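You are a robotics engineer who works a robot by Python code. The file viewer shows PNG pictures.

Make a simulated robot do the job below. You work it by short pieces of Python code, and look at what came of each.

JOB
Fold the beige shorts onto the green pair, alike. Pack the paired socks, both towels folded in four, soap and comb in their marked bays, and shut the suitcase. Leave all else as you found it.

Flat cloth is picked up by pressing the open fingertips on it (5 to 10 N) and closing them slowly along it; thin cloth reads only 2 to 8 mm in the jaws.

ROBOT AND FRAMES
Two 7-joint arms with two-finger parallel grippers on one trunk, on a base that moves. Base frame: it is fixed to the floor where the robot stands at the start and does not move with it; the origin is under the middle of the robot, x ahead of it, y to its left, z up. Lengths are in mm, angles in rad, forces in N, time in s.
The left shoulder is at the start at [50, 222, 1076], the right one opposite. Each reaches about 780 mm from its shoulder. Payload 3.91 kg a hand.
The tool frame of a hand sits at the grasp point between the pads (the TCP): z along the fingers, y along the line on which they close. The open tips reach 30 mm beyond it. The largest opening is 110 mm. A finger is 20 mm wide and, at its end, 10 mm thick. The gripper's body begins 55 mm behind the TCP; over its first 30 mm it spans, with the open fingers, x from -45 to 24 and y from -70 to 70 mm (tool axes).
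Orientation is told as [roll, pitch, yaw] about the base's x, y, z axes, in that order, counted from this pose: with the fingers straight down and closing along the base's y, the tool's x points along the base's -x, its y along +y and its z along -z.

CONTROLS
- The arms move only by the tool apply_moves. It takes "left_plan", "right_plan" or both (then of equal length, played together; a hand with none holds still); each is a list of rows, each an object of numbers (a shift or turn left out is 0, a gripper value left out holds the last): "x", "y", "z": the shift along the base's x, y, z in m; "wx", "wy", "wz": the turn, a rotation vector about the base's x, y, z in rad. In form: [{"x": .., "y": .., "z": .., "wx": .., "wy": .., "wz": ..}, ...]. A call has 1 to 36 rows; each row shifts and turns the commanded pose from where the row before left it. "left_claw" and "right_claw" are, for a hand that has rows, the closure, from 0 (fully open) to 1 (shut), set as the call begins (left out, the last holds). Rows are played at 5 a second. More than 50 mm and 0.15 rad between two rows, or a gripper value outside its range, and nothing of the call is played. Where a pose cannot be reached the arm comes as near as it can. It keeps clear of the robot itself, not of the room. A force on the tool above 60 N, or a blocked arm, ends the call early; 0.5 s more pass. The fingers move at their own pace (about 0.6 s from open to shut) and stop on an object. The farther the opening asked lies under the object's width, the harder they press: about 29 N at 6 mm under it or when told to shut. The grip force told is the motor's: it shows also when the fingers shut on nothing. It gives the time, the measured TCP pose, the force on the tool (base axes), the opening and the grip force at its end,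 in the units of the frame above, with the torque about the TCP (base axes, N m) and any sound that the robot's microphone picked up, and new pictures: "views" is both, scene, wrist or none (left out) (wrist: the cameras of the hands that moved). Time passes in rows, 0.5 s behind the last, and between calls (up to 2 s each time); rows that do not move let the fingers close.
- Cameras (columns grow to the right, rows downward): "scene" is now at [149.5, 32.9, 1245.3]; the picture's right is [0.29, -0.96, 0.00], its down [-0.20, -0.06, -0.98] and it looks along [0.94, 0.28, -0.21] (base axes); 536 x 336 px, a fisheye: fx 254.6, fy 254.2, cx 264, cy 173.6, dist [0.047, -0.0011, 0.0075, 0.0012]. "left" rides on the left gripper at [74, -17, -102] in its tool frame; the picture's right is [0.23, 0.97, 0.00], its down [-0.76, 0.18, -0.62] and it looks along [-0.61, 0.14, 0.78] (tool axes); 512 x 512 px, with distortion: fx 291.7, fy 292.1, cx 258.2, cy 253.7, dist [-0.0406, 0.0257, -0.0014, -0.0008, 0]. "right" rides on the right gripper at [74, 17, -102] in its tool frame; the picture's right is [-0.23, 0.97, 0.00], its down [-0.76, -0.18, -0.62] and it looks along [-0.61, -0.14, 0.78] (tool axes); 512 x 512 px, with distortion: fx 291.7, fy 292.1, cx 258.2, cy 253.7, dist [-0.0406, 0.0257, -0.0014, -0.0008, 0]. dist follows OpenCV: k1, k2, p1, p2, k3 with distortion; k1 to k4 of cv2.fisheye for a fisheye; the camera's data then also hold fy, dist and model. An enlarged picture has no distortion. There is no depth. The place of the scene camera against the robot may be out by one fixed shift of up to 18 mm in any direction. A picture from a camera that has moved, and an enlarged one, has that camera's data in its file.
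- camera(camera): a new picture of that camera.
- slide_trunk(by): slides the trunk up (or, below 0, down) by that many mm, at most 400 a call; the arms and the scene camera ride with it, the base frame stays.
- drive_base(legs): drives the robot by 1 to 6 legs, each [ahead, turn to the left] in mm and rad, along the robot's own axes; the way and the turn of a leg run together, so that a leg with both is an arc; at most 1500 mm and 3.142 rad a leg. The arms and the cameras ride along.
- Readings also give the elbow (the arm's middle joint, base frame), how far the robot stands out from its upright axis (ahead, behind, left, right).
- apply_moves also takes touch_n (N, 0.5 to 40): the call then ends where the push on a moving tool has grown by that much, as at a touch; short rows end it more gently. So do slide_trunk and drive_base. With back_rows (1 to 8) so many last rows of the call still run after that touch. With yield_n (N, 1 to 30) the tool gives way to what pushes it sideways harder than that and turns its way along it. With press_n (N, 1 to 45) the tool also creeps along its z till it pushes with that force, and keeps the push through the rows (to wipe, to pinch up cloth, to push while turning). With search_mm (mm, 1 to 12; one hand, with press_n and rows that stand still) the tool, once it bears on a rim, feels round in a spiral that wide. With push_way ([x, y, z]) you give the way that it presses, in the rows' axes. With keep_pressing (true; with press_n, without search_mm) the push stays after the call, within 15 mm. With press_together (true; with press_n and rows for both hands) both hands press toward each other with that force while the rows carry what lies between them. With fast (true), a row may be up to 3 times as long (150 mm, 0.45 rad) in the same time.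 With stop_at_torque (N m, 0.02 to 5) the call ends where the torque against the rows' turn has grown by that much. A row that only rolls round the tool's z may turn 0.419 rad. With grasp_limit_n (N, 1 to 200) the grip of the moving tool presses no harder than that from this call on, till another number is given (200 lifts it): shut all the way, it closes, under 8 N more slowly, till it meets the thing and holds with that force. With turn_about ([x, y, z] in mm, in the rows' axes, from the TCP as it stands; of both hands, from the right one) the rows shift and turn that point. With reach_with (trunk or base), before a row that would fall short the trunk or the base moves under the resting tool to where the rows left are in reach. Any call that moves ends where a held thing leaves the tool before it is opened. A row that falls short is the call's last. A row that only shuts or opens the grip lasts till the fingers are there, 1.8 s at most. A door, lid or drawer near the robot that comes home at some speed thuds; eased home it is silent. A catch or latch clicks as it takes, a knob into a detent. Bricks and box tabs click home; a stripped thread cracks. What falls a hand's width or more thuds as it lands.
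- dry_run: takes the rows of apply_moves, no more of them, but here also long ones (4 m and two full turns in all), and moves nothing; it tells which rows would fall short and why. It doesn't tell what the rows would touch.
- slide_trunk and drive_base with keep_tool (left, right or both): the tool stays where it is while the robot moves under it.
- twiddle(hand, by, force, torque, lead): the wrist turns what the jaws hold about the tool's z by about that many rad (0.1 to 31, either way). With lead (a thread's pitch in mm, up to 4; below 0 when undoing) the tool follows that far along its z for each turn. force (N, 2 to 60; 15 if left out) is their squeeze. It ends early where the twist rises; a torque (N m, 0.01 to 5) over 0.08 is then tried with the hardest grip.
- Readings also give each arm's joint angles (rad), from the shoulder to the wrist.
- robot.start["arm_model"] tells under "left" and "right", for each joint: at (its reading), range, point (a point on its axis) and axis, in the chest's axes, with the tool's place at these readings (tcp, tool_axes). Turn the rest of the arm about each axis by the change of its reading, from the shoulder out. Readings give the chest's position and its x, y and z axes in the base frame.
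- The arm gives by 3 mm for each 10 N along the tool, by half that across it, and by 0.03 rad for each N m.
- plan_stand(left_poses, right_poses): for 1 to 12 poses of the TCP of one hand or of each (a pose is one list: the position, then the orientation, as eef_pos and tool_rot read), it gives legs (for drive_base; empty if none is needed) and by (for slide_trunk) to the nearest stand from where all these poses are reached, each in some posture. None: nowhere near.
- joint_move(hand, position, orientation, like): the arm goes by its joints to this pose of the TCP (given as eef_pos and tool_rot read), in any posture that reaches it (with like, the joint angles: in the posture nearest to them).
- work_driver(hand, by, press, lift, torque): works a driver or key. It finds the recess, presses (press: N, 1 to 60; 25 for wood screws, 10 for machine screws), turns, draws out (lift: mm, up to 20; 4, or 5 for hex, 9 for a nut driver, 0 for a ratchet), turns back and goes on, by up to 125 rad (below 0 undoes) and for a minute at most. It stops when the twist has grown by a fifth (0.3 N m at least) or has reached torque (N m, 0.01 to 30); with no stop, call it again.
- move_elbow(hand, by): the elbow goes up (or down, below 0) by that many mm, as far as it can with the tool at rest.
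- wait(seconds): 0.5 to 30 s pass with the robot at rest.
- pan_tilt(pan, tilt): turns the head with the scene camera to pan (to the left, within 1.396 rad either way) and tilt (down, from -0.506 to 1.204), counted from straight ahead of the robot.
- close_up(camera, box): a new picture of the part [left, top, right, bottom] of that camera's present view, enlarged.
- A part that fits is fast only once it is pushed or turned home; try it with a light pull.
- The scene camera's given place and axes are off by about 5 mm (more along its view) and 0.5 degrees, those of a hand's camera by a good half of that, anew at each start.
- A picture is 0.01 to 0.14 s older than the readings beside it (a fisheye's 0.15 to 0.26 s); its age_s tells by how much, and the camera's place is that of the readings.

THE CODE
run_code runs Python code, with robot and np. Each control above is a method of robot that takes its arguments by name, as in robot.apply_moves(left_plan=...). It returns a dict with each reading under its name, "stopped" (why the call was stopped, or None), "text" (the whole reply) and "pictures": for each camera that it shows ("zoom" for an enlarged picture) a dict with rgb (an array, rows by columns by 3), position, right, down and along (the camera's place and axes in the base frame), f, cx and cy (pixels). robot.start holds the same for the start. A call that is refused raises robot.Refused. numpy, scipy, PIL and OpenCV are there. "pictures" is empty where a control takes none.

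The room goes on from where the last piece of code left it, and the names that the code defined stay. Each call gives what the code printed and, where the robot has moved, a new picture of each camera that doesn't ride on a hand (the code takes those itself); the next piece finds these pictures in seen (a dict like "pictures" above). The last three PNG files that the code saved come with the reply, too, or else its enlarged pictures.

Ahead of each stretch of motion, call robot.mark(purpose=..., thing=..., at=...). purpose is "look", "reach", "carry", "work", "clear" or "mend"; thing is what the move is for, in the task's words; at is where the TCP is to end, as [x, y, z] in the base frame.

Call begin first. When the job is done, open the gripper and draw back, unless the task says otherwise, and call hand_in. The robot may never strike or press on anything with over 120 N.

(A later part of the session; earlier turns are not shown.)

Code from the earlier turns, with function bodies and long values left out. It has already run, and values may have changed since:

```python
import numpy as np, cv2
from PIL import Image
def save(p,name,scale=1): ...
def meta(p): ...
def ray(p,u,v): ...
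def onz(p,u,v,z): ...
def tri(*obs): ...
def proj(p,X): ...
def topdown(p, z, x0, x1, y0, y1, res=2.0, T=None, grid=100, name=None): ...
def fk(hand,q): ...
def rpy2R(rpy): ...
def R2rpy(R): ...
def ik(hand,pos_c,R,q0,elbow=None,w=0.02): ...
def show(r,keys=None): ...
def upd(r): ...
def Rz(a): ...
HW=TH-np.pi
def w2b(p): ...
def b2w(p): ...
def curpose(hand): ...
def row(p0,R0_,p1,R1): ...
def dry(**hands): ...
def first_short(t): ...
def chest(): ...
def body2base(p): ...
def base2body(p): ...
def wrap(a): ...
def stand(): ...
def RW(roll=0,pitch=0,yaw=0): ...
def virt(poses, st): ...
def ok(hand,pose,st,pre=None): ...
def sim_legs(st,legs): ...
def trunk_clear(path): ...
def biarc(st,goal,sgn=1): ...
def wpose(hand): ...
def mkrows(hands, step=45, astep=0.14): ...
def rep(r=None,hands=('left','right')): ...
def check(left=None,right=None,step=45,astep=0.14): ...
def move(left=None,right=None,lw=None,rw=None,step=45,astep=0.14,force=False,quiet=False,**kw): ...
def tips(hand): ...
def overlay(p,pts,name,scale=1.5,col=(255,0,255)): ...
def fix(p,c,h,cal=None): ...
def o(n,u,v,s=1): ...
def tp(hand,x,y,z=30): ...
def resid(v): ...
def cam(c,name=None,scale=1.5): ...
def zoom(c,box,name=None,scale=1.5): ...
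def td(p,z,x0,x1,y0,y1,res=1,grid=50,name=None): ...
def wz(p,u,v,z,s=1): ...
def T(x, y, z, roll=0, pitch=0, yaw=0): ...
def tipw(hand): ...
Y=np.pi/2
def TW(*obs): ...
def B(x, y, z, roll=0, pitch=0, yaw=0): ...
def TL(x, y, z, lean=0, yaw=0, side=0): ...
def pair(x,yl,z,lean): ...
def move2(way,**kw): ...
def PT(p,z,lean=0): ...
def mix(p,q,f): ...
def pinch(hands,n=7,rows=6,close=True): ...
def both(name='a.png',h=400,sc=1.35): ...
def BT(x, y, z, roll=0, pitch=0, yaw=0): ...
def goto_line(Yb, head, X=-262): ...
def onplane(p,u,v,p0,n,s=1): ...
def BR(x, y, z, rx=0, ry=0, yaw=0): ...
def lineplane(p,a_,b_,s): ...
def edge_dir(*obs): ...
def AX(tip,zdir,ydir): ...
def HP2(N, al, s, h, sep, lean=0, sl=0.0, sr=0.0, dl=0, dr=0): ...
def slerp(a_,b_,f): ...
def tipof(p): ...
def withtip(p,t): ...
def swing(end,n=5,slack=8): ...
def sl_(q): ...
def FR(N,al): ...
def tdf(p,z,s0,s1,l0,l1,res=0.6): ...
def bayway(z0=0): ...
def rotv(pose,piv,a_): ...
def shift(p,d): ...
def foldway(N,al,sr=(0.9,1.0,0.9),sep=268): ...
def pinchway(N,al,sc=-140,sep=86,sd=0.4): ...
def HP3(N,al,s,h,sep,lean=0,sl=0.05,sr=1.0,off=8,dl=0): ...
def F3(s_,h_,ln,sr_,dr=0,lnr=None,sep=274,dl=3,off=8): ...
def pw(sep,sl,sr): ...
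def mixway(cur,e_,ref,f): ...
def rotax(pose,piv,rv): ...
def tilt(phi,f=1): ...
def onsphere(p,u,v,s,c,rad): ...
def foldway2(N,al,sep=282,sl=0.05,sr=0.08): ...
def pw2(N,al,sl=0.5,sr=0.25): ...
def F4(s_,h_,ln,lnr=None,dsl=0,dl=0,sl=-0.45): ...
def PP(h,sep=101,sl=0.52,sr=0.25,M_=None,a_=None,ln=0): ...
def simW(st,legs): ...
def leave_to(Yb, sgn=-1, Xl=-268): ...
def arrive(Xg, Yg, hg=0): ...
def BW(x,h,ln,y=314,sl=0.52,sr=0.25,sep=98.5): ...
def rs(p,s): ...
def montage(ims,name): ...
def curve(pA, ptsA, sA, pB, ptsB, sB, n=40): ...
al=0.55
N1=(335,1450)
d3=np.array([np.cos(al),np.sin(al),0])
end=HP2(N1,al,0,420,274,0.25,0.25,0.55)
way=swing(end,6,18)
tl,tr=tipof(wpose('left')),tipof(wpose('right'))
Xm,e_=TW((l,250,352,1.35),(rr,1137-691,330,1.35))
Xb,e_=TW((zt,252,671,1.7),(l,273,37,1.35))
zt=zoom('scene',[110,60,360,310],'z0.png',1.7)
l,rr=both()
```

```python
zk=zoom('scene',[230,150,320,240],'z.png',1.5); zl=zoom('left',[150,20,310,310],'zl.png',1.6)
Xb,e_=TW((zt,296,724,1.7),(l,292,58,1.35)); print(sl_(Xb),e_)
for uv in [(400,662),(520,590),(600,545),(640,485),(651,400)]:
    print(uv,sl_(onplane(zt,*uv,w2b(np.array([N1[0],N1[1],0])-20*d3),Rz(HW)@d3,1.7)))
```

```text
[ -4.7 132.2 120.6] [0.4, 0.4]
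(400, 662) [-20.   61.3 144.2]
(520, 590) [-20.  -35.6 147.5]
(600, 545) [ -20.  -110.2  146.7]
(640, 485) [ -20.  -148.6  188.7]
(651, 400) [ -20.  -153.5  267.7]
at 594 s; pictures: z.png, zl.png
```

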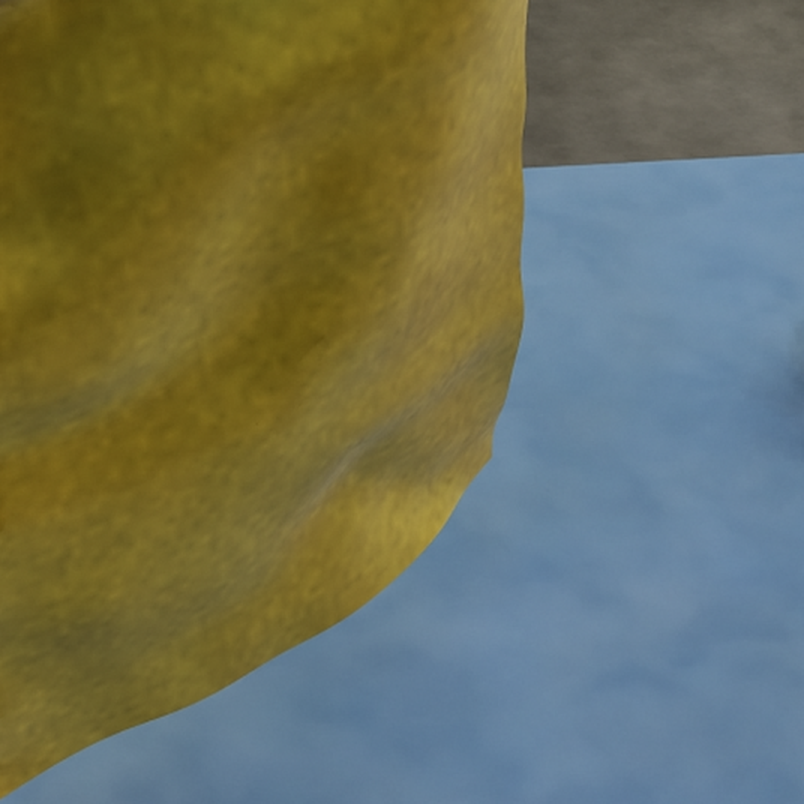

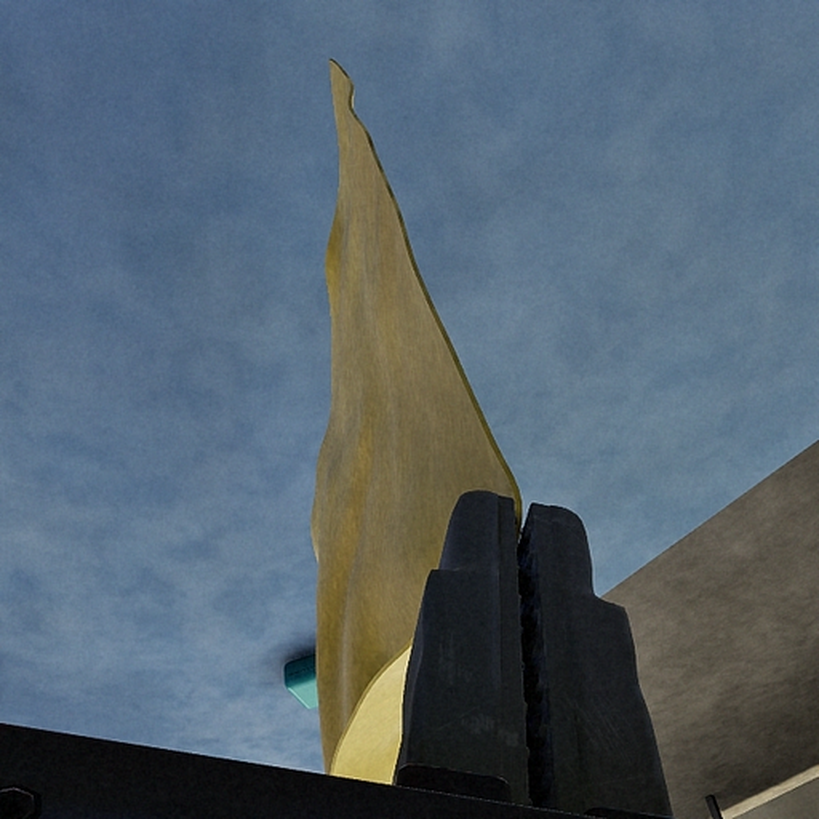

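```python
s0_=stand(); st=(s0_[0],s0_[1],s0_[2],1135)
def fw3(N,al,sep=309,sl=0.22,sr=0.5):
    return [HP2(N,al,s_,h_,sep,ln,sl,sr) for s_,h_,ln in [(-10,300,0.25),(-14,281,0.22),(-82,261,0.2),(-142,232,0.15),(-200,190,0.1),(-250,146,0),(-232,120,-0.15),(-182,88,-0.3),(-135,50,-0.42)]]+[HP2(N,al,s_,h_,sep,ln,sl,0.35) for s_,h_,ln in [(-86,13,-0.45),(-90,100,-0.1)]]
for al_,N_ in [(0.55,(335,1450)),(0.48,(335,1450)),(0.48,(335,1430)),(0.42,(335,1430))]:
    w_=fw3(N_,al_); t1=dry(left=virt([x[0] for x in w_],st),right=virt([x[1] for x in w_],st))[:200]
    Mx=np.array(N_)-143*np.array([np.cos(al_),np.sin(al_)]); ax_=al_-Y
    w_=w_[-1:]+[HP2(Mx,ax_+0.8,0,110,290,0,0.2,0.2),HP2(Mx,ax_+0.25,0,85,190,0,0.52,0.08),HP2(Mx,ax_,0,6,116,0,0.52,0.08),HP2(Mx,ax_,0,150,116,0,0.52,0.08)]
    print(al_,N_,t1,'\n      pinch',dry(left=virt([x[0] for x in w_],st),right=virt([x[1] for x in w_],st))[:200])
```

```text
0.55 (335, 1450) left hand would fall short: row 6 (row 6: joint 4 at its end (1 is at the shoulder); short by 53.0 mm and 0.087 rad; another posture of the arm reaches the last pose; with reach_with the robot looks f 
      pinch every row is in reach
0.48 (335, 1450) left hand would fall short: row 5, 6 (row 5: joint 4 at its end (1 is at the shoulder); short by 10.0 mm and 0.0 rad; another posture of the arm reaches the last pose; with reach_with the robot looks  
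      pinch every row is in reach
0.48 (335, 1430) left hand would fall short: row 6 (row 6: joint 4 at its end (1 is at the shoulder); short by 43.0 mm and 0.07 rad; another posture of the arm reaches the last pose; with reach_with the robot looks fo 
      pinch every row is in reach
0.42 (335, 1430) left hand would fall short: row 6 (row 6: joint 4 at its end (1 is at the shoulder); short by 61.0 mm and 0.087 rad; another posture of the arm reaches the last pose; with reach_with the robot looks f 
      pinch every row is in reach
at 594 s; pictures: scene
```

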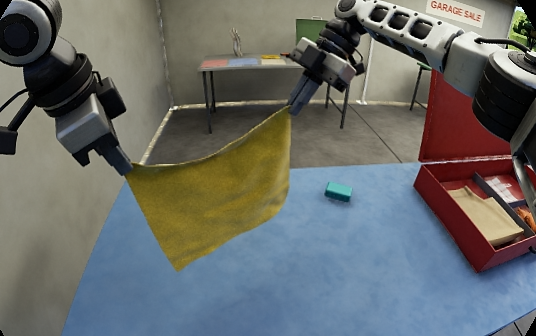

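```python
def fw3(N,al,sep=309):
    return [HP2(N,al,s_,h_,sep,ln,sl,sr) for s_,h_,ln,sl,sr in [(-10,300,0.25,0.22,0.5),(-14,281,0.22,0.22,0.5),(-82,261,0.15,0.2,0.5),(-142,232,0.07,0.15,0.5),(-200,190,-0.03,0.1,0.5),(-250,146,-0.15,0.1,0.5),(-232,120,-0.2,0.1,0.5),(-182,88,-0.3,0.15,0.45),(-135,50,-0.42,0.2,0.4),(-86,13,-0.45,0.2,0.35),(-90,100,-0.1,0.1,0.2)]]
for al_,N_ in [(0.55,(335,1450)),(0.55,(335,1420)),(0.5,(340,1410))]:
    w_=fw3(N_,al_); t1=dry(left=virt([x[0] for x in w_],st),right=virt([x[1] for x in w_],st))[:200]
    Mx=np.array(N_)-143*np.array([np.cos(al_),np.sin(al_)]); ax_=al_-Y
    w_=w_[-1:]+[HP2(Mx,ax_+0.8,0,110,290,0,0.2,0.2),HP2(Mx,ax_+0.25,0,85,190,0,0.52,0.08),HP2(Mx,ax_,0,6,116,0,0.52,0.08),HP2(Mx,ax_,0,150,116,0,0.52,0.08)]
    print(al_,N_,t1,'\n      pinch',dry(left=virt([x[0] for x in w_],st),right=virt([x[1] for x in w_],st))[:200])
```

```text
0.55 (335, 1450) right hand would fall short: row 10 (row 10: the arm is stretched; short by 29.0 mm and 0.035 rad; another posture of the arm reaches the last pose; with reach_with the robot looks for a place from wh 
      pinch every row is in reach
0.55 (335, 1420) right hand would fall short: row 10 (row 10: the arm is stretched; short by 27.0 mm and 0.017 rad; another posture of the arm reaches the last pose; with reach_with the robot looks for a place from wh 
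      pinch every row is in reach
0.5 (340, 1410) right hand would fall short: row 10 (row 10: the arm is stretched; short by 20.0 mm and 0.017 rad; another posture of the arm reaches the last pose; with reach_with the robot looks for a place from wh 
      pinch every row is in reach
at 594 s; pictures: scene
```

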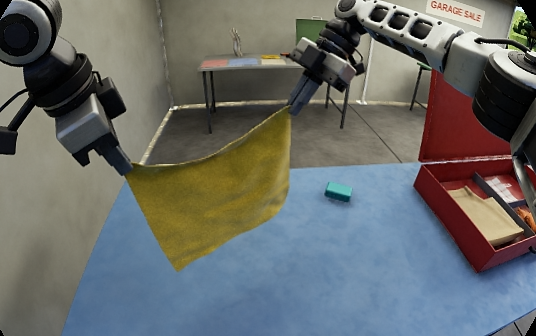

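```python
for al_,N_,cz in [(0.48,(335,1425),1135),(0.48,(335,1425),1118),(0.45,(335,1425),1118)]:
  for lnr in (-0.3,-0.38):
    w_=fw3(N_,al_); w_[9]=(w_[9][0],HP2(N_,al_,-86,13,309,lnr,0.2,0.35)[1]); st=(s0_[0],s0_[1],s0_[2],cz)
    print(al_,N_,cz,lnr,dry(left=virt([x[0] for x in w_],st),right=virt([x[1] for x in w_],st))[:130])
```

```text
0.48 (335, 1425) 1135 -0.3 every row is in reach
0.48 (335, 1425) 1135 -0.38 every row is in reach
0.48 (335, 1425) 1118 -0.3 every row is in reach
0.48 (335, 1425) 1118 -0.38 every row is in reach
0.45 (335, 1425) 1118 -0.3 every row is in reach
0.45 (335, 1425) 1118 -0.38 every row is in reach
at 594 s; pictures: scene
```

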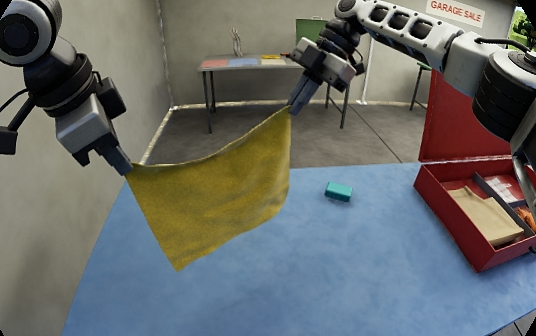

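```python
al=0.48; N1=(335,1425); d3=np.array([np.cos(al),np.sin(al),0]); l3=np.array([-d3[1],d3[0],0])
robot.mark(purpose='work',thing='yellow towel, first fold',at=w2b([190,1520,820]).tolist())
r=move2([HP2(N1,al,-5,400,309,0.25,0.22,0.5)],step=8)
r=upd(robot.slide_trunk(by=-100))
way=fw3(N1,al)[1:6]
r=move2(way,step=20)
zt=zoom('scene',[150,110,376,336],'z0.png',1.7); l,rr=both()
Image.fromarray(np.hstack([tdf(x,781,-300,0,-200,200,0.7) for x in (l,rr,zt)])).save('t1.png')
```

```text
> left joints allow a turn about the tool's z of: [2.967, -3.142]
  > right joints allow a turn about the tool's z of: [4.887, -1.222]
left W [ 250.5 1562.  1207.1] rpy [ 0.26 -0.21 -1.14] F [-0.3  3.6  0. ] w 1.6 g 28.7 elb [  49. 1828. 1372.] q [ 2.23  0.76 -1.84  1.95  1.82 -1.38  0.02]
right W [ 403.4 1270.6 1204.6] rpy [-0.28 -0.49  2.19] F [ 2.7  2.2 -2.2] w 1.6 g 29.0 elb [ 138. 1087. 1320.] q [ 1.9   0.43 -1.8   0.8   2.38 -1.54 -1.72]
stand [-1.807090e+02  1.412452e+03  1.100000e-02  1.234800e+03]
  > left joints allow a turn about the tool's z of: [3.84, -3.142]
  > right joints allow a turn about the tool's z of: [4.538, -1.571]
left W [  44.6 1452.   953.7] rpy [-0.15 -0.1  -1.08] F [ 0.6  3.3 -0.3] w 1.6 g 29.1 elb [ 122. 1745. 1244.] q [ 2.    0.43 -1.9   2.41  1.78 -1.01  0.76]
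right W [ 194.1 1162.   950.1] rpy [ 0.16 -0.49  1.97] F [ 2.9  0.5 -0.9] w 1.6 g 28.9 elb [  23.  938. 1181.] q [ 1.94  1.08 -2.11  1.78  2.22 -1.41 -1.47]
stand [-1.80787e+02  1.41257e+03  1.10000e-02  1.13450e+03]
at 601 s; pictures: scene, z0.png, a.png, t1.png
```

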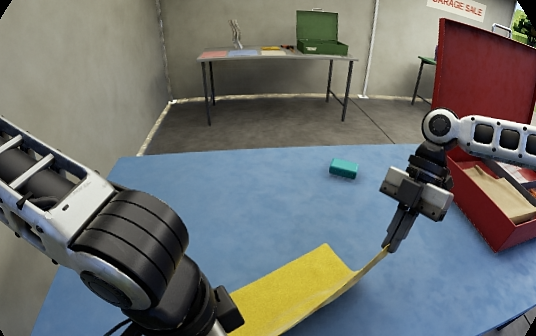

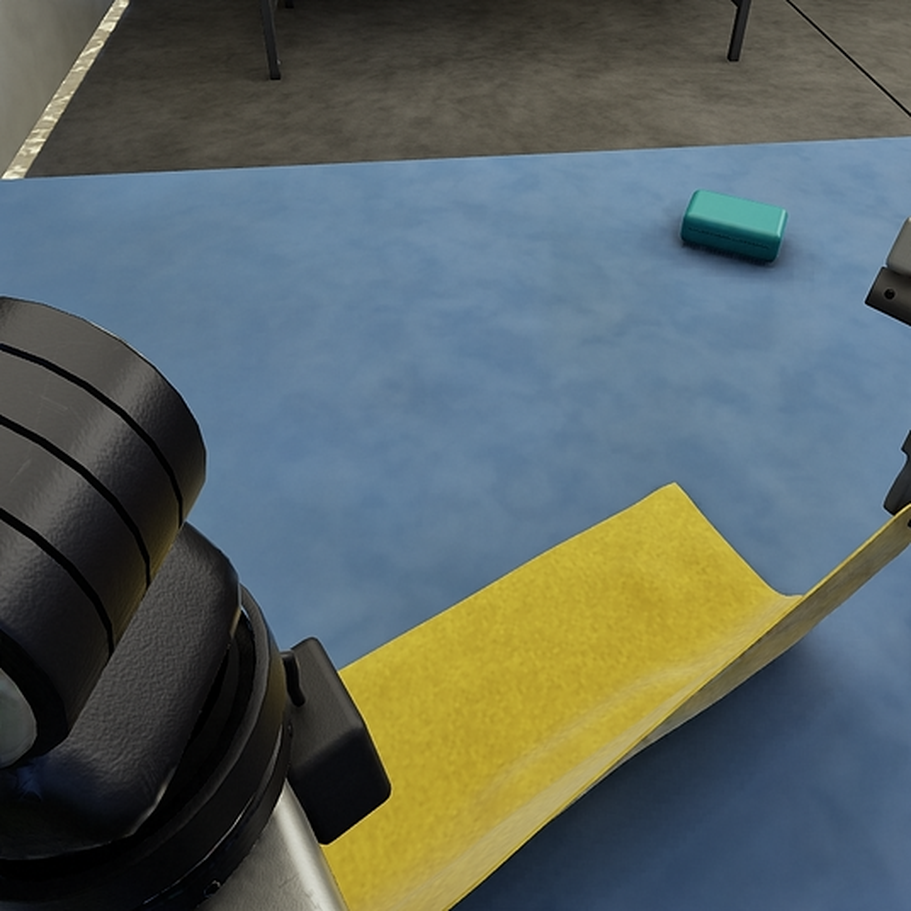

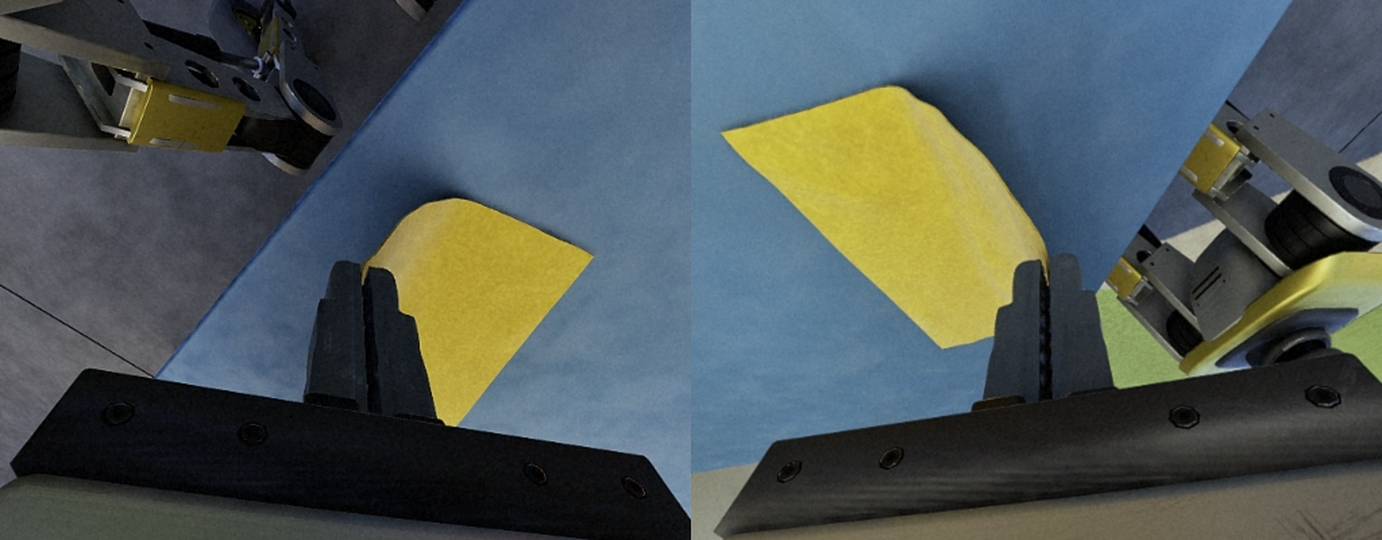

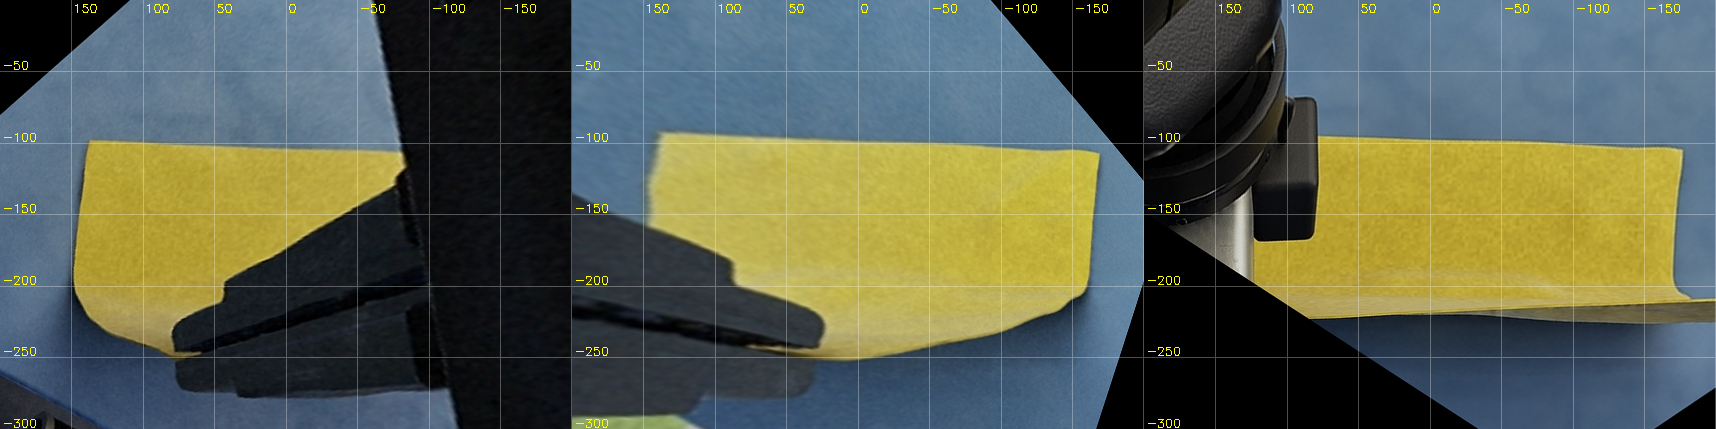

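```python
N1=tuple(np.array(N1)-102.5*d3[:2]-15*l3[:2]); al=0.45; d3=np.array([np.cos(al),np.sin(al),0]); l3=np.array([-d3[1],d3[0],0]); print(N1, sl_(tipof(wpose('left'))),sl_(tipof(wpose('right'))))
def F5(s_,h_,ln,lnr,sl,sr,dl=0,sep=306):
    a_=HP2(N1,al,s_,h_,sep,ln,sl,sr)[0]; b_=HP2(N1,al,s_,h_,sep,lnr,sl,sr)[1]; return shift(a_,dl*l3),shift(b_,dl*l3)
way=[F5(-148,120,-0.22,-0.2,0.1,0.5,8,308),F5(-112,92,-0.3,-0.28,0.15,0.45,4),F5(-64,54,-0.42,-0.35,0.2,0.42,1),F5(-34,29,-0.48,-0.4,0.2,0.4,0,304)]
last=F5(-12,13,-0.5,-0.42,0.2,0.38,0,303)
print(check([w_[0] for w_ in way+[last]],[w_[1] for w_ in way+[last]],20))
r=move2(way,step=16)
zt=zoom('scene',[170,140,376,336],'z0.png',1.7); l,rr=both()
Image.fromarray(np.hstack([tdf(x,782,-180,40,-200,200,0.7) for x in (l,rr,zt)])).save('t1.png')
```

```text
(np.float64(251.0097080482456), np.float64(1364.3627106653087)) [-152.2  165.5  145.2] [-143.5 -143.2  145. ]
every row is in reach
  > left joints allow a turn about the tool's z of: [2.793, -3.491]
  > right joints allow a turn about the tool's z of: [4.712, -1.396]
left W [ 163.3 1498.   833.5] rpy [-0.48 -0.18 -1.03] F [-1.1  4.7 -2.1] w 1.6 g 28.7 elb [ 111. 1805. 1122.] q [ 1.56  0.66 -2.01  1.84  1.98 -0.96 -0.15]
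right W [ 301.2 1206.3  833.2] rpy [ 0.44 -0.36  1.86] F [ 0.5  0.5 -0.8] w 1.6 g 28.6 elb [ 149. 1080. 1113.] q [ 1.53  0.44 -2.1   0.92  2.28 -1.54 -1.61]
stand [-1.803750e+02  1.412589e+03  1.100000e-02  1.134600e+03]
at 605 s; pictures: scene, z0.png, a.png, t1.png
```

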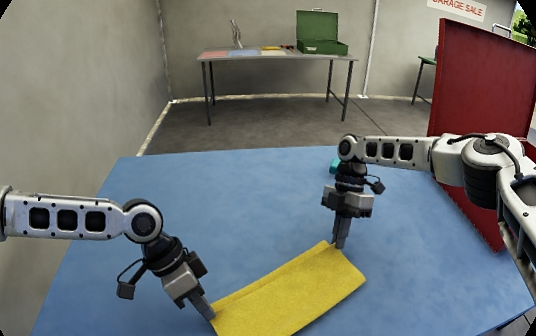

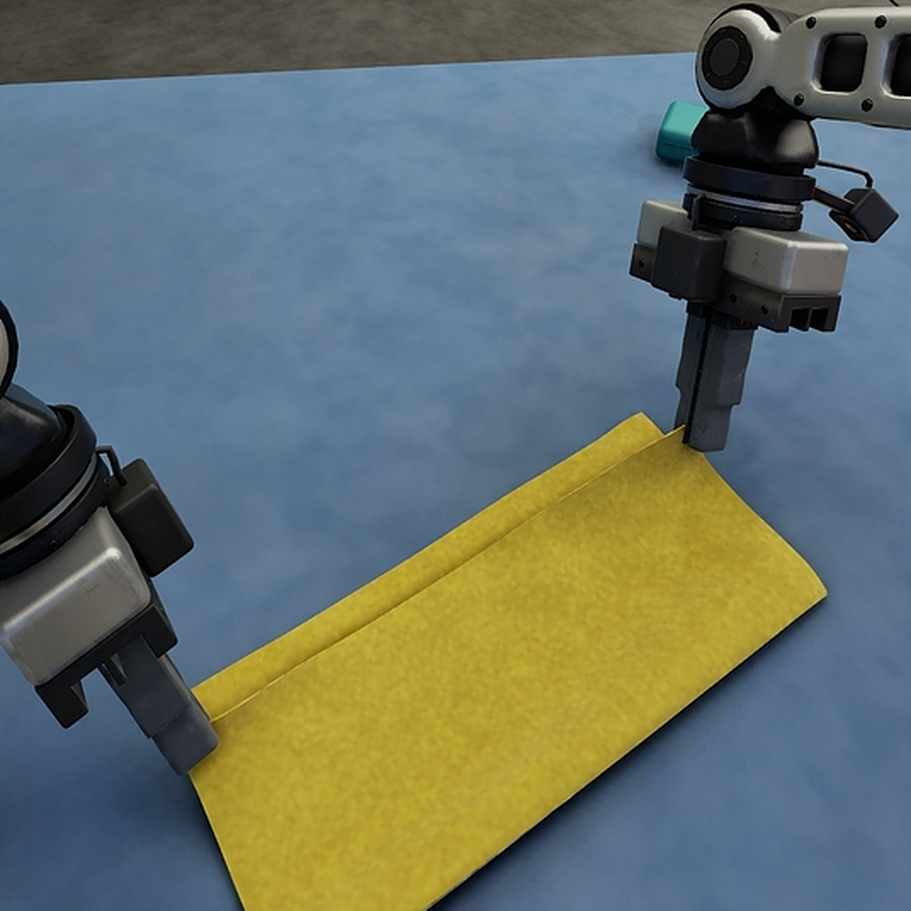

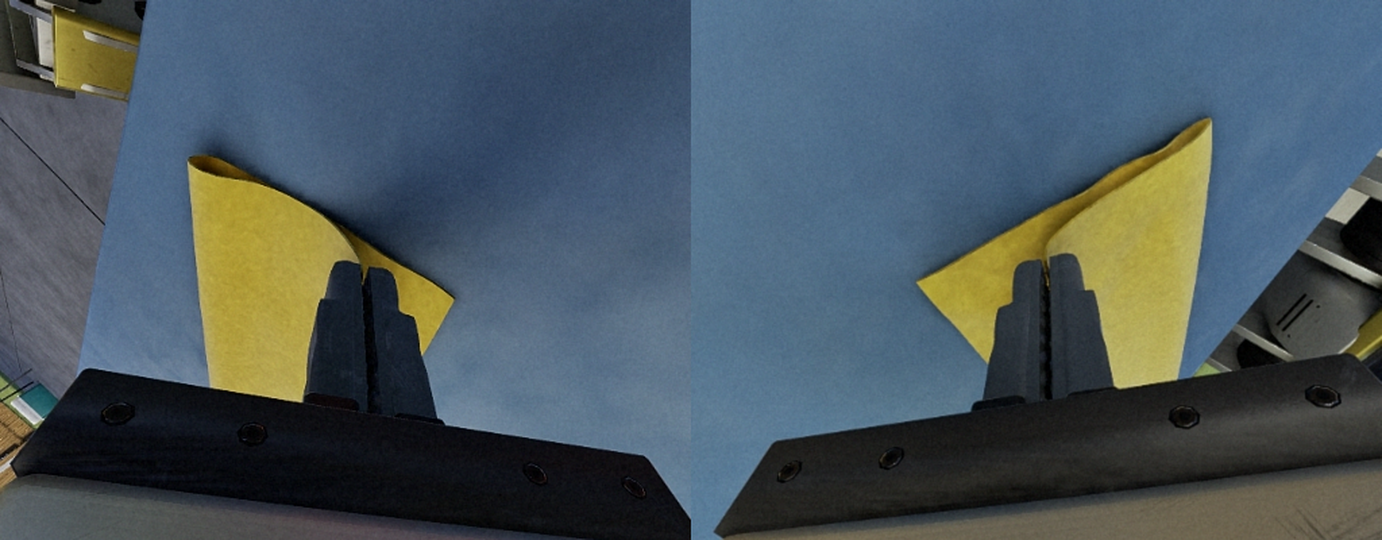

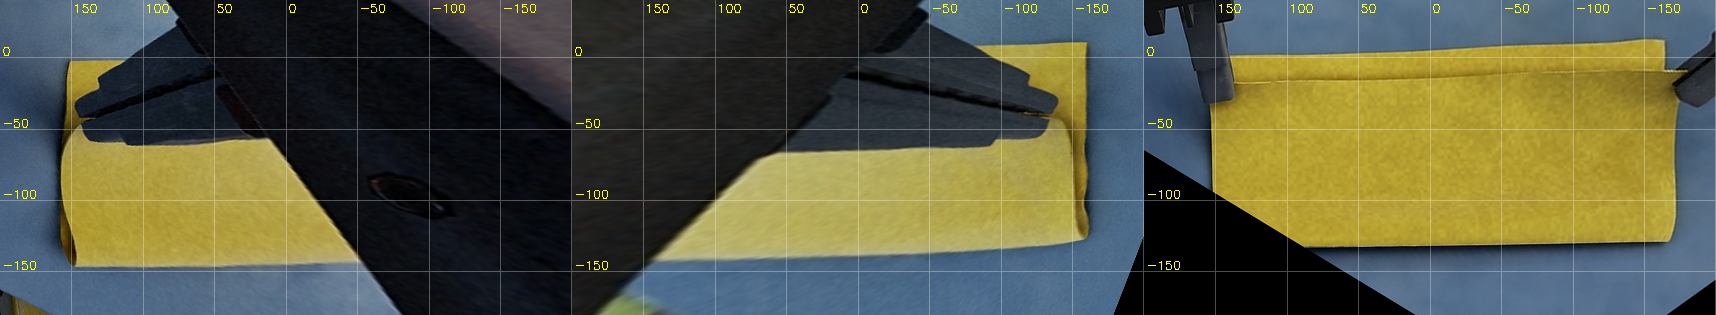

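```python
print('R fold',sl_(TW((zt,827,594,1.7),(rr,1211-691,120,1.35))[0]),'R far',sl_(TW((zt,640,412,1.7),(rr,917-691,283,1.35))[0]),sl_(wz(rr,917-691,283,781,1.35)))
print('L far',sl_(wz(l,454,299,781,1.35)),'L fold',sl_(wz(l,189,160,787,1.35)))
zr=zoom('right',[150,70,400,260],'zr.png',1.8); zl=zoom('left',[125,95,355,270],'zl.png',1.8)
def edge_on_l(p,pts,s,lv):
    out=np.array([sl_(onplane(p,u,v,w2b(np.array([N1[0],N1[1],0])+lv*l3),Rz(HW)@l3,s)) for u,v in pts]); return out,np.linalg.norm(np.diff(out,axis=0),axis=1).sum()
print(sl_(tipof(wpose('left'))),sl_(tipof(wpose('right'))))
```

```text
R fold [-127.1 -162.4    5.9] R far [  10.5 -161.4    5.5] [  10.7 -158.4    2. ]
L far [ -2.6 150.5   2. ] L fold [-139.8  152.7    8. ]
[-34.3 152.6  28.3] [ -34.5 -152.5   28.8]
at 605 s; pictures: zr.png, zl.png
```

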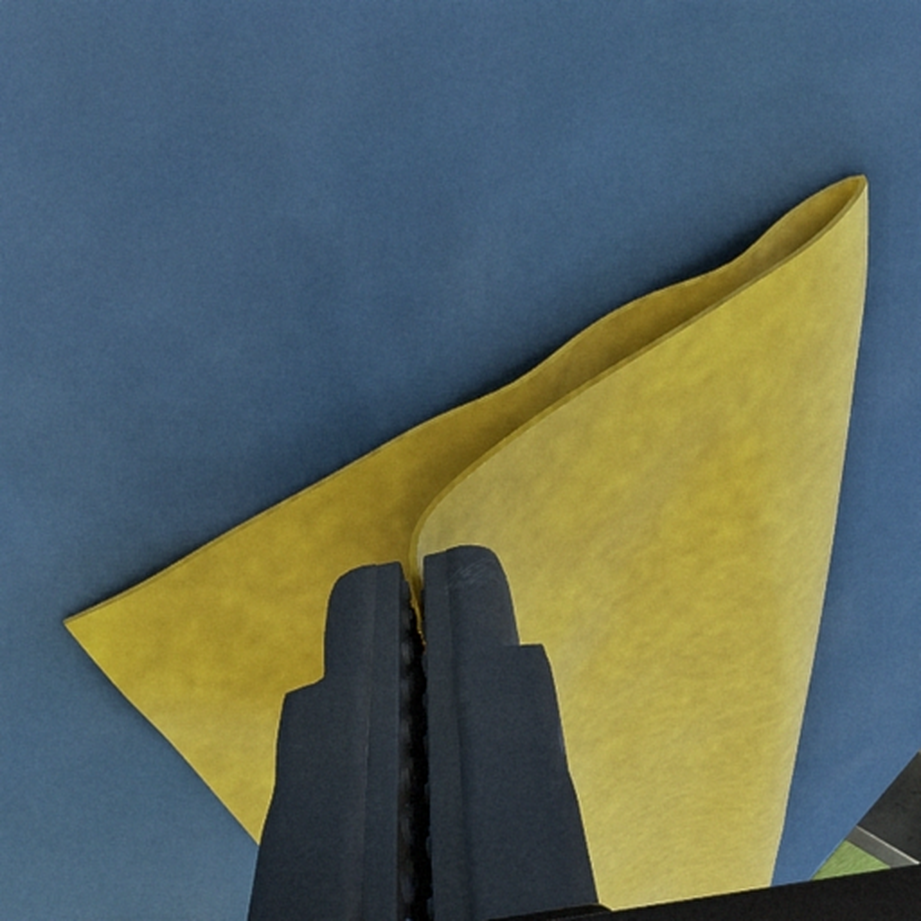

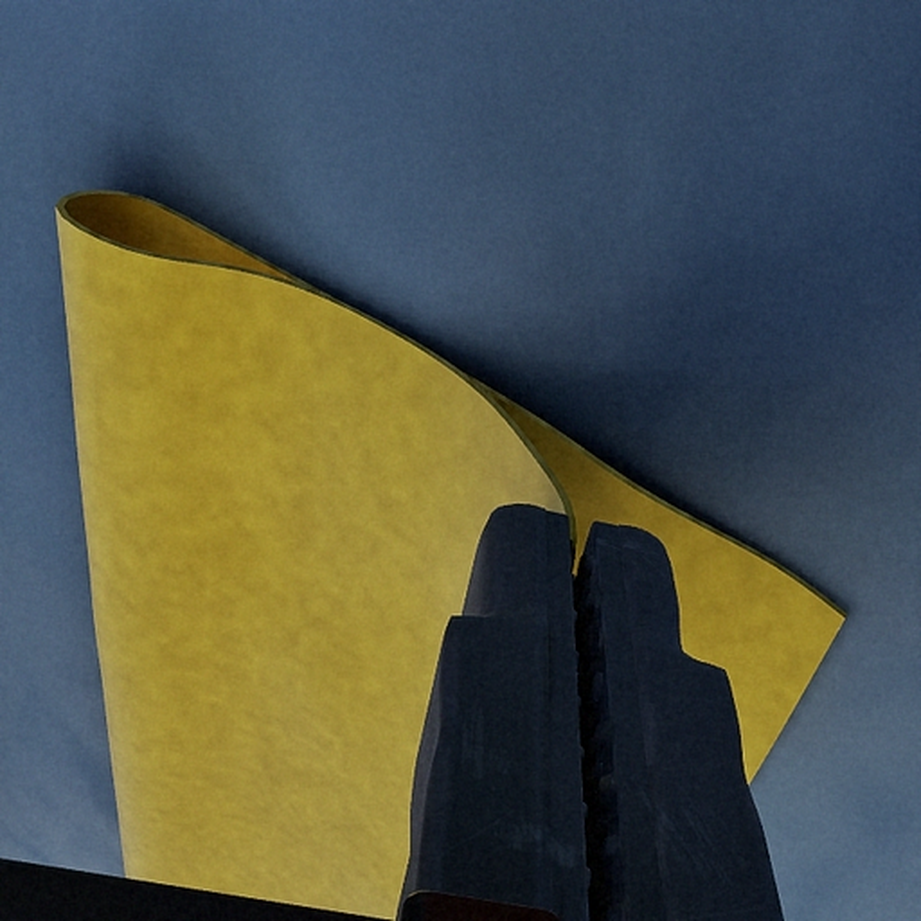

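```python
def F6(sL,hL,sR,hR,ln,lnr,dl=-3.5,sep=305):
    a_=HP2(N1,al,sL,hL,sep,ln,0.2,0.4)[0]; b_=HP2(N1,al,sR,hR,sep,lnr,0.2,0.4)[1]; return shift(a_,dl*l3),shift(b_,dl*l3)
way=[F6(-55,75,-52,72,-0.45,-0.38),F6(-62,108,-55,102,-0.45,-0.38),F6(-38,80,-30,74,-0.48,-0.4),F6(-21,46,-15,44,-0.5,-0.42)]
print(check([w_[0] for w_ in way],[w_[1] for w_ in way],20))
r=move2(way,step=14)
zt=zoom('scene',[170,140,376,336],'z0.png',1.7); l,rr=both()
Image.fromarray(np.hstack([tdf(x,782,-180,40,-200,200,0.7) for x in (l,rr,zt)])).save('t1.png')
```

```text
every row is in reach
  > left joints allow a turn about the tool's z of: [2.793, -3.665]
  > right joints allow a turn about the tool's z of: [4.712, -1.396]
left W [ 177.8 1500.8  851.1] rpy [-0.51 -0.17 -1.03] F [-0.7  2.7 -0.7] w 1.6 g 28.8 elb [ 111. 1806. 1124.] q [ 1.55  0.66 -1.96  1.78  2.04 -1.04 -0.2 ]
right W [ 321.4 1210.9  848.3] rpy [ 0.45 -0.36  1.85] F [-0.2 -0.3  0.3] w 1.6 g 29.0 elb [ 156. 1106. 1109.] q [ 1.51  0.36 -2.06  0.73  2.27 -1.65 -1.66]
stand [-1.808460e+02  1.412276e+03  1.100000e-02  1.136500e+03]
at 608 s; pictures: scene, z0.png, a.png, t1.png
```

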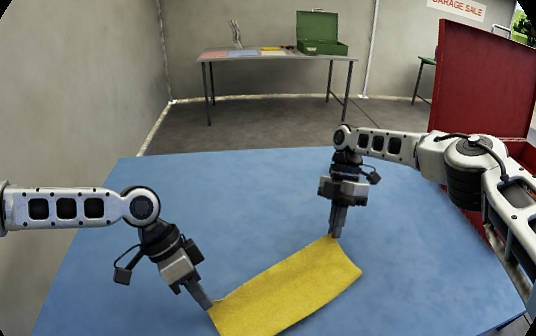

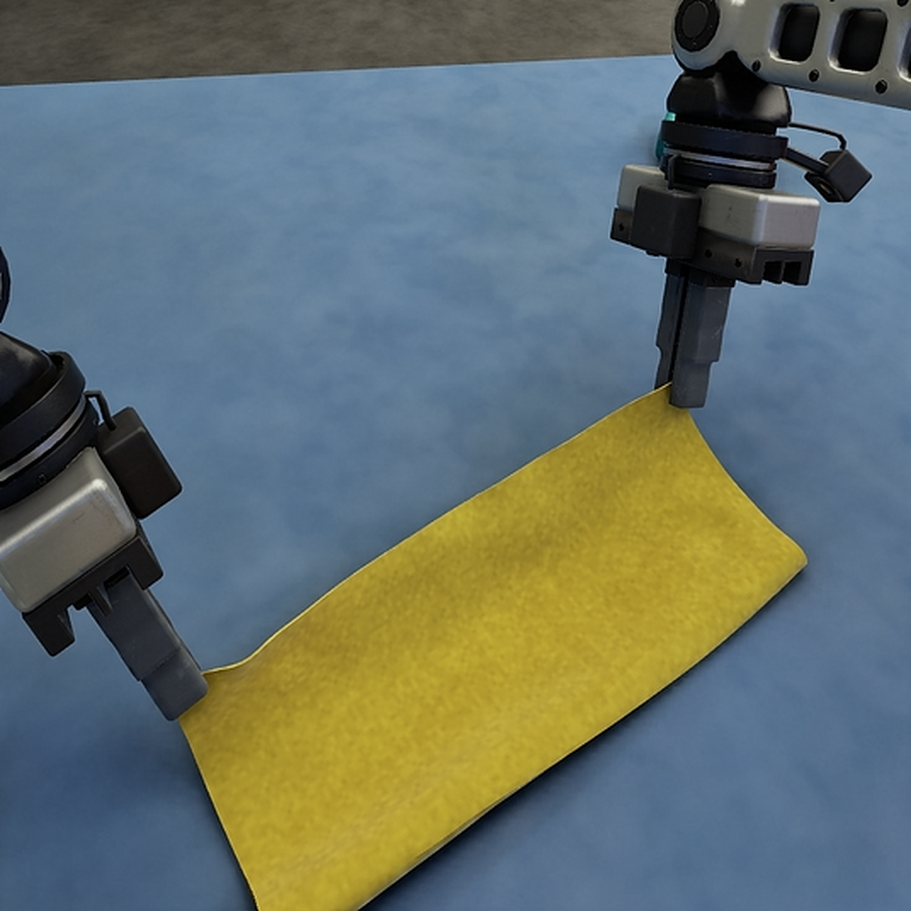

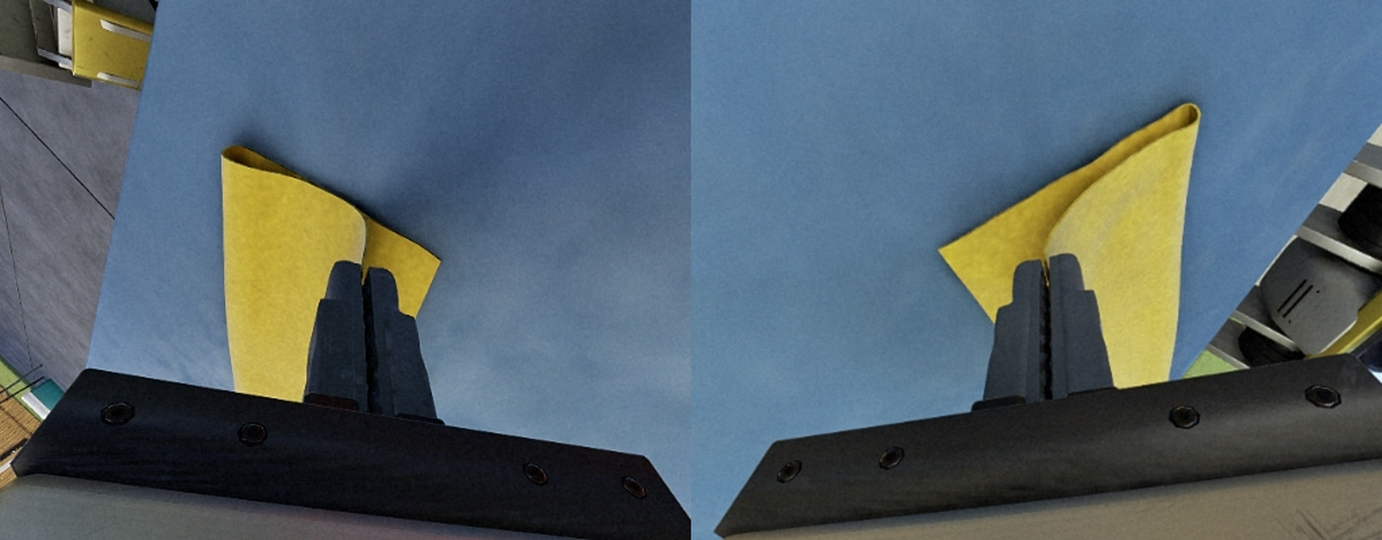

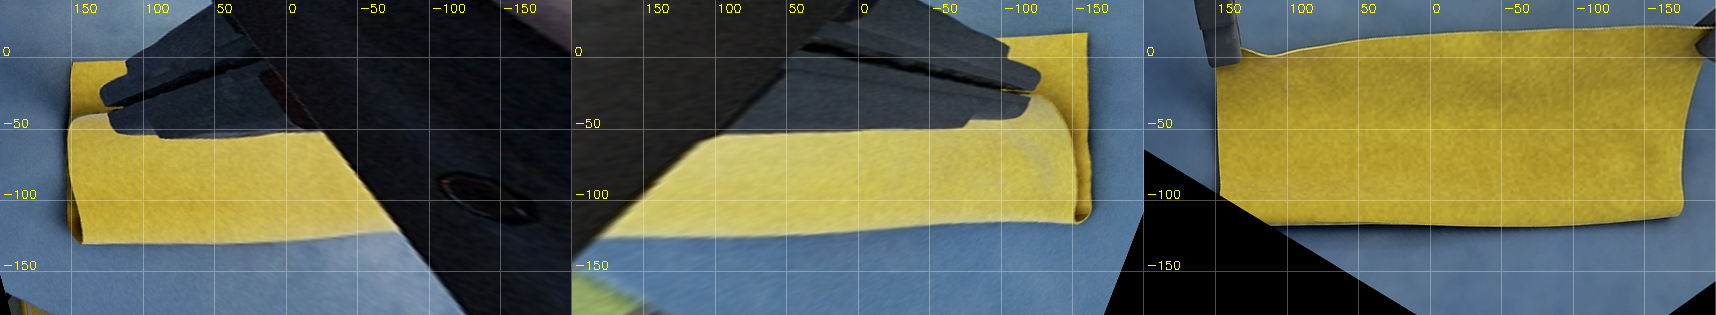

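```python
way=[F6(-19,28,-8,28,-0.5,-0.38,-5),F6(-15,12,-2,13,-0.5,-0.34,-5)]
print(check([w_[0] for w_ in way],[w_[1] for w_ in way],20))
r=move2(way,step=11,quiet=True)
l0,r0=both('b.png')
L0,R0_=wpose('left'),wpose('right'); zL=Rz(-HW)@L0[1][:,2]; zR=Rz(-HW)@R0_[1][:,2]
r=move([shift(L0,np.array([0,0,5.]))],[shift(R0_,np.array([0,0,5.]))],lw=22,rw=22,step=1.7,quiet=True)
robot.mark(purpose='clear',thing='yellow towel',at=w2b([190,1500,915]).tolist())
E=HP2(N1,al-0.25,-30,110,310,0,0.15,0.15)
r=move([shift(L0,-20*zL+[0,0,5]),E[0]],[shift(R0_,np.array([0,0,26.])+3*d3),E[1]],step=[14,35])
zt=zoom('scene',[170,140,376,336],'z0.png',1.7); l,rr=both()
Image.fromarray(np.hstack([tdf(x,783,-170,40,-200,200,0.7) for x in (l,rr,zt)])).save('t1.png')
```

```text
every row is in reach
  > left joints allow a turn about the tool's z of: [2.967, -3.142]
  > right joints allow a turn about the tool's z of: [4.014, -2.094]
left W [ 190.1 1514.4  918.4] rpy [ 0.   -0.16 -1.37] F [-0.1  6.1 -1.4] w 21.7 g 0.0 elb [ 103. 1805. 1199.] q [ 1.87  0.65 -2.02  2.08  1.66 -1.08 -0.02]
right W [ 253.4 1202.2  918.8] rpy [-0.   -0.15  1.77] F [ 1.5 -0.7 -2. ] w 21.7 g 0.1 elb [  70.  977. 1200.] q [ 1.95  0.86 -2.16  1.84  1.86 -1.14 -0.93]
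stand [-1.806110e+02  1.412433e+03  1.100000e-02  1.133800e+03]
at 613 s; pictures: scene, z0.png, a.png, t1.png
```

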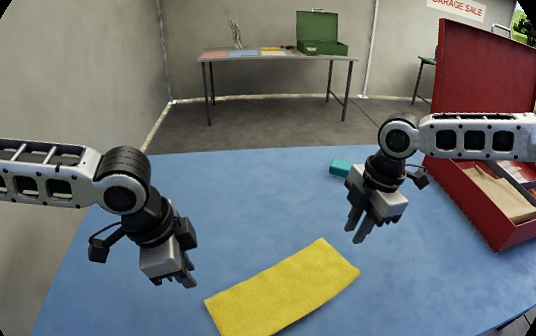

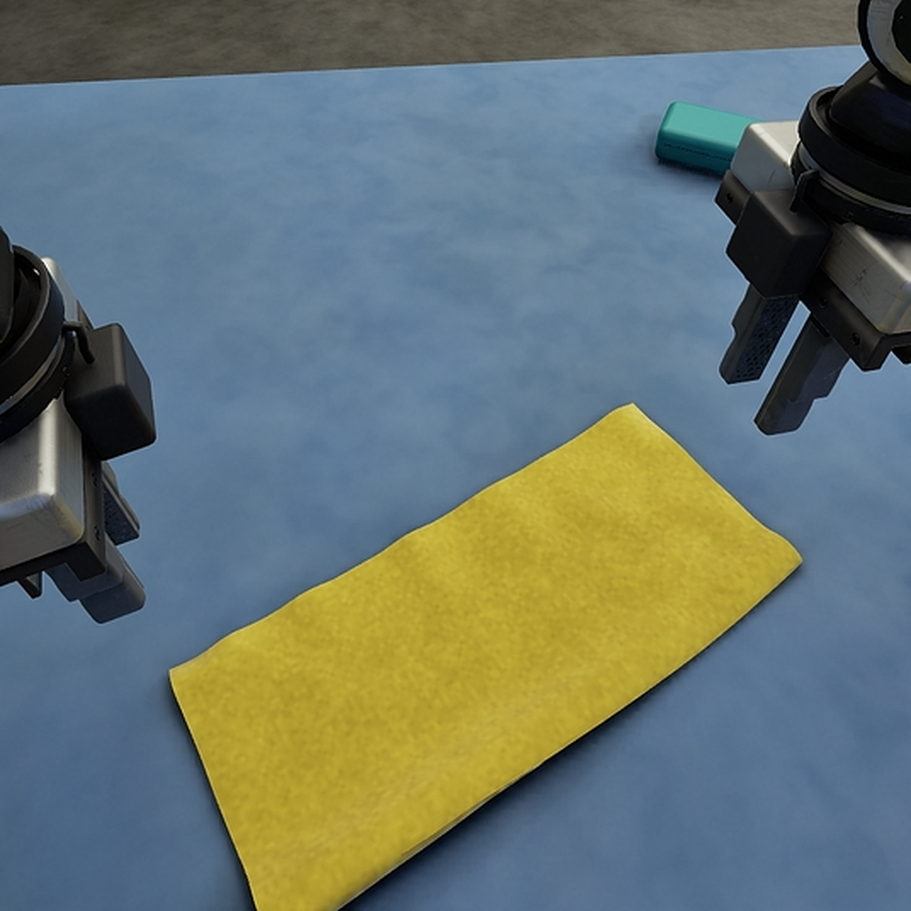

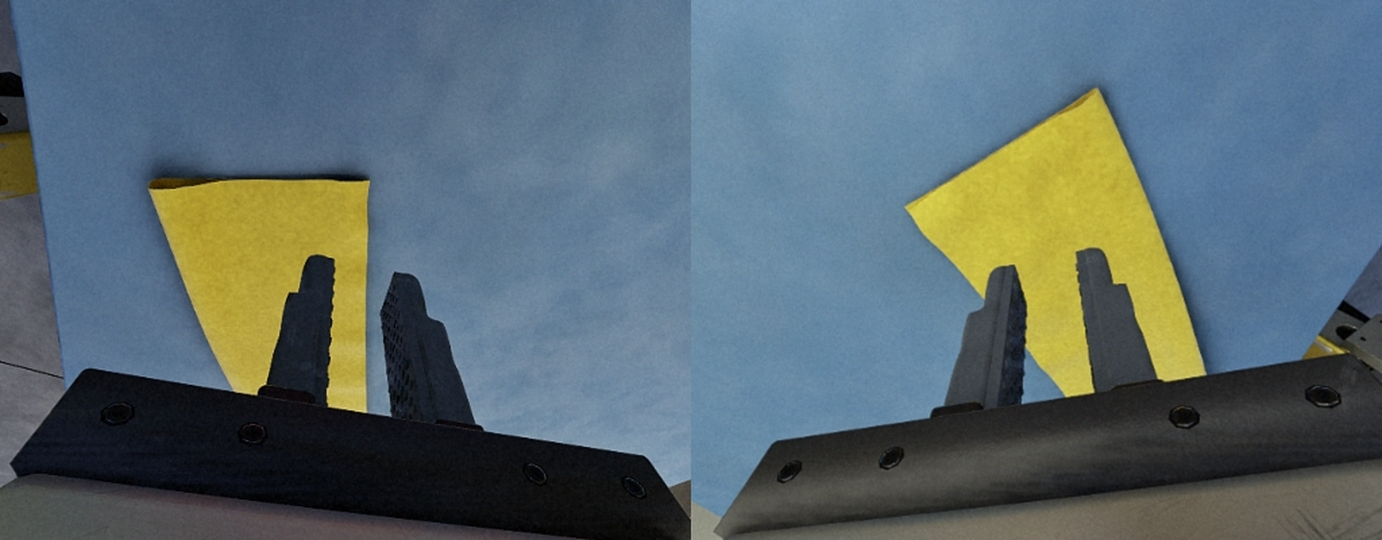

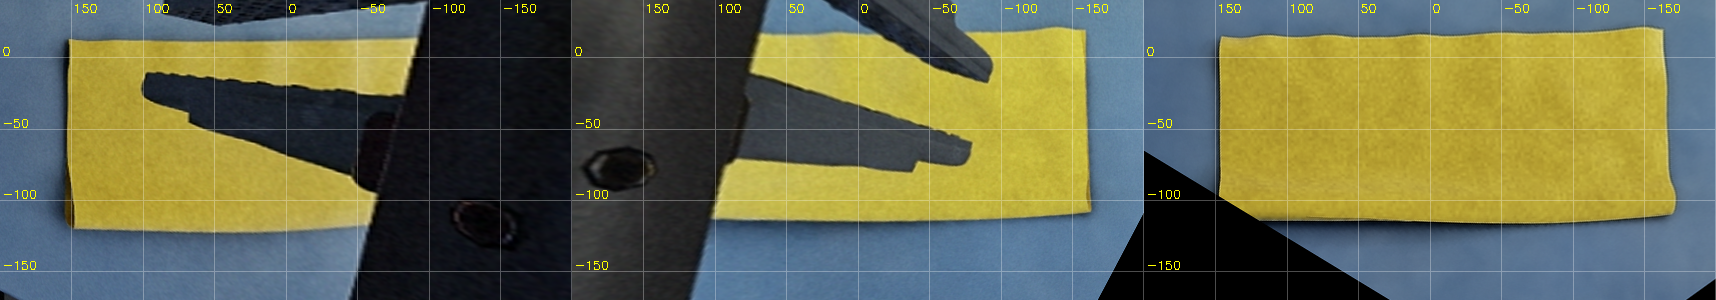

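```python
M=np.array(N1)-52.5*d3[:2]-4*l3[:2]; a2=0.475-Y; u2=np.array([np.cos(a2),np.sin(a2),0]); v2=np.array([-u2[1],u2[0],0]); print(M)
def PP(h,sep=93,sl=0.6,sr=0.0,M_=None,a_=None,ln=0):
    return HP2(M if M_ is None else M_,a2 if a_ is None else a_,0,h,sep,ln,sl,sr,dl=5)
robot.mark(purpose='reach',thing='yellow towel, its middle line',at=w2b([M[0],M[1],812]).tolist())
cur=(wpose('left'),wpose('right')); e_=PP(28)
way=[mixway(cur,e_,HP2(M,a2+0.75,0,100,260),0.5),mixway(cur,e_,HP2(M,a2+0.2,0,68,165),0.9),e_]
print(check([w_[0] for w_ in way+[PP(4)]],[w_[1] for w_ in way+[PP(4)]]))
r=move2(way,lw=104,rw=104,step=35)
l,rr=both()
Image.fromarray(np.hstack([topdown(x,783,-170,170,-100,100,0.4,T=FR(M,a2),grid=50) for x in (l,rr)])).save('t0.png')
```

```text
[ 205.47609731 1337.92523172]
every row is in reach
  > left joints allow a turn about the tool's z of: [1.047, -5.061]
  > right joints allow a turn about the tool's z of: [1.92, -4.014]
left W [ 261.  1367.2  837.8] rpy [ 0.01 -0.6  -2.67] F [-1.1  7.5  0.2] w 104.5 g 0.1 elb [ 157. 1611. 1070.] q [ 1.36 -0.02 -1.74  0.81  2.11 -1.49 -1.93]
right W [ 163.7 1316.8  836. ] rpy [0.   0.   0.47] F [ 0.6 -2.9 -2.7] w 103.8 g 0.1 elb [ 140. 1062. 1158.] q [ 1.7   0.52 -2.11  2.06  1.44 -1.1   1.08]
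stand [-1.808460e+02  1.412276e+03  1.100000e-02  1.135200e+03]
at 615 s; pictures: scene, a.png, t0.png
```

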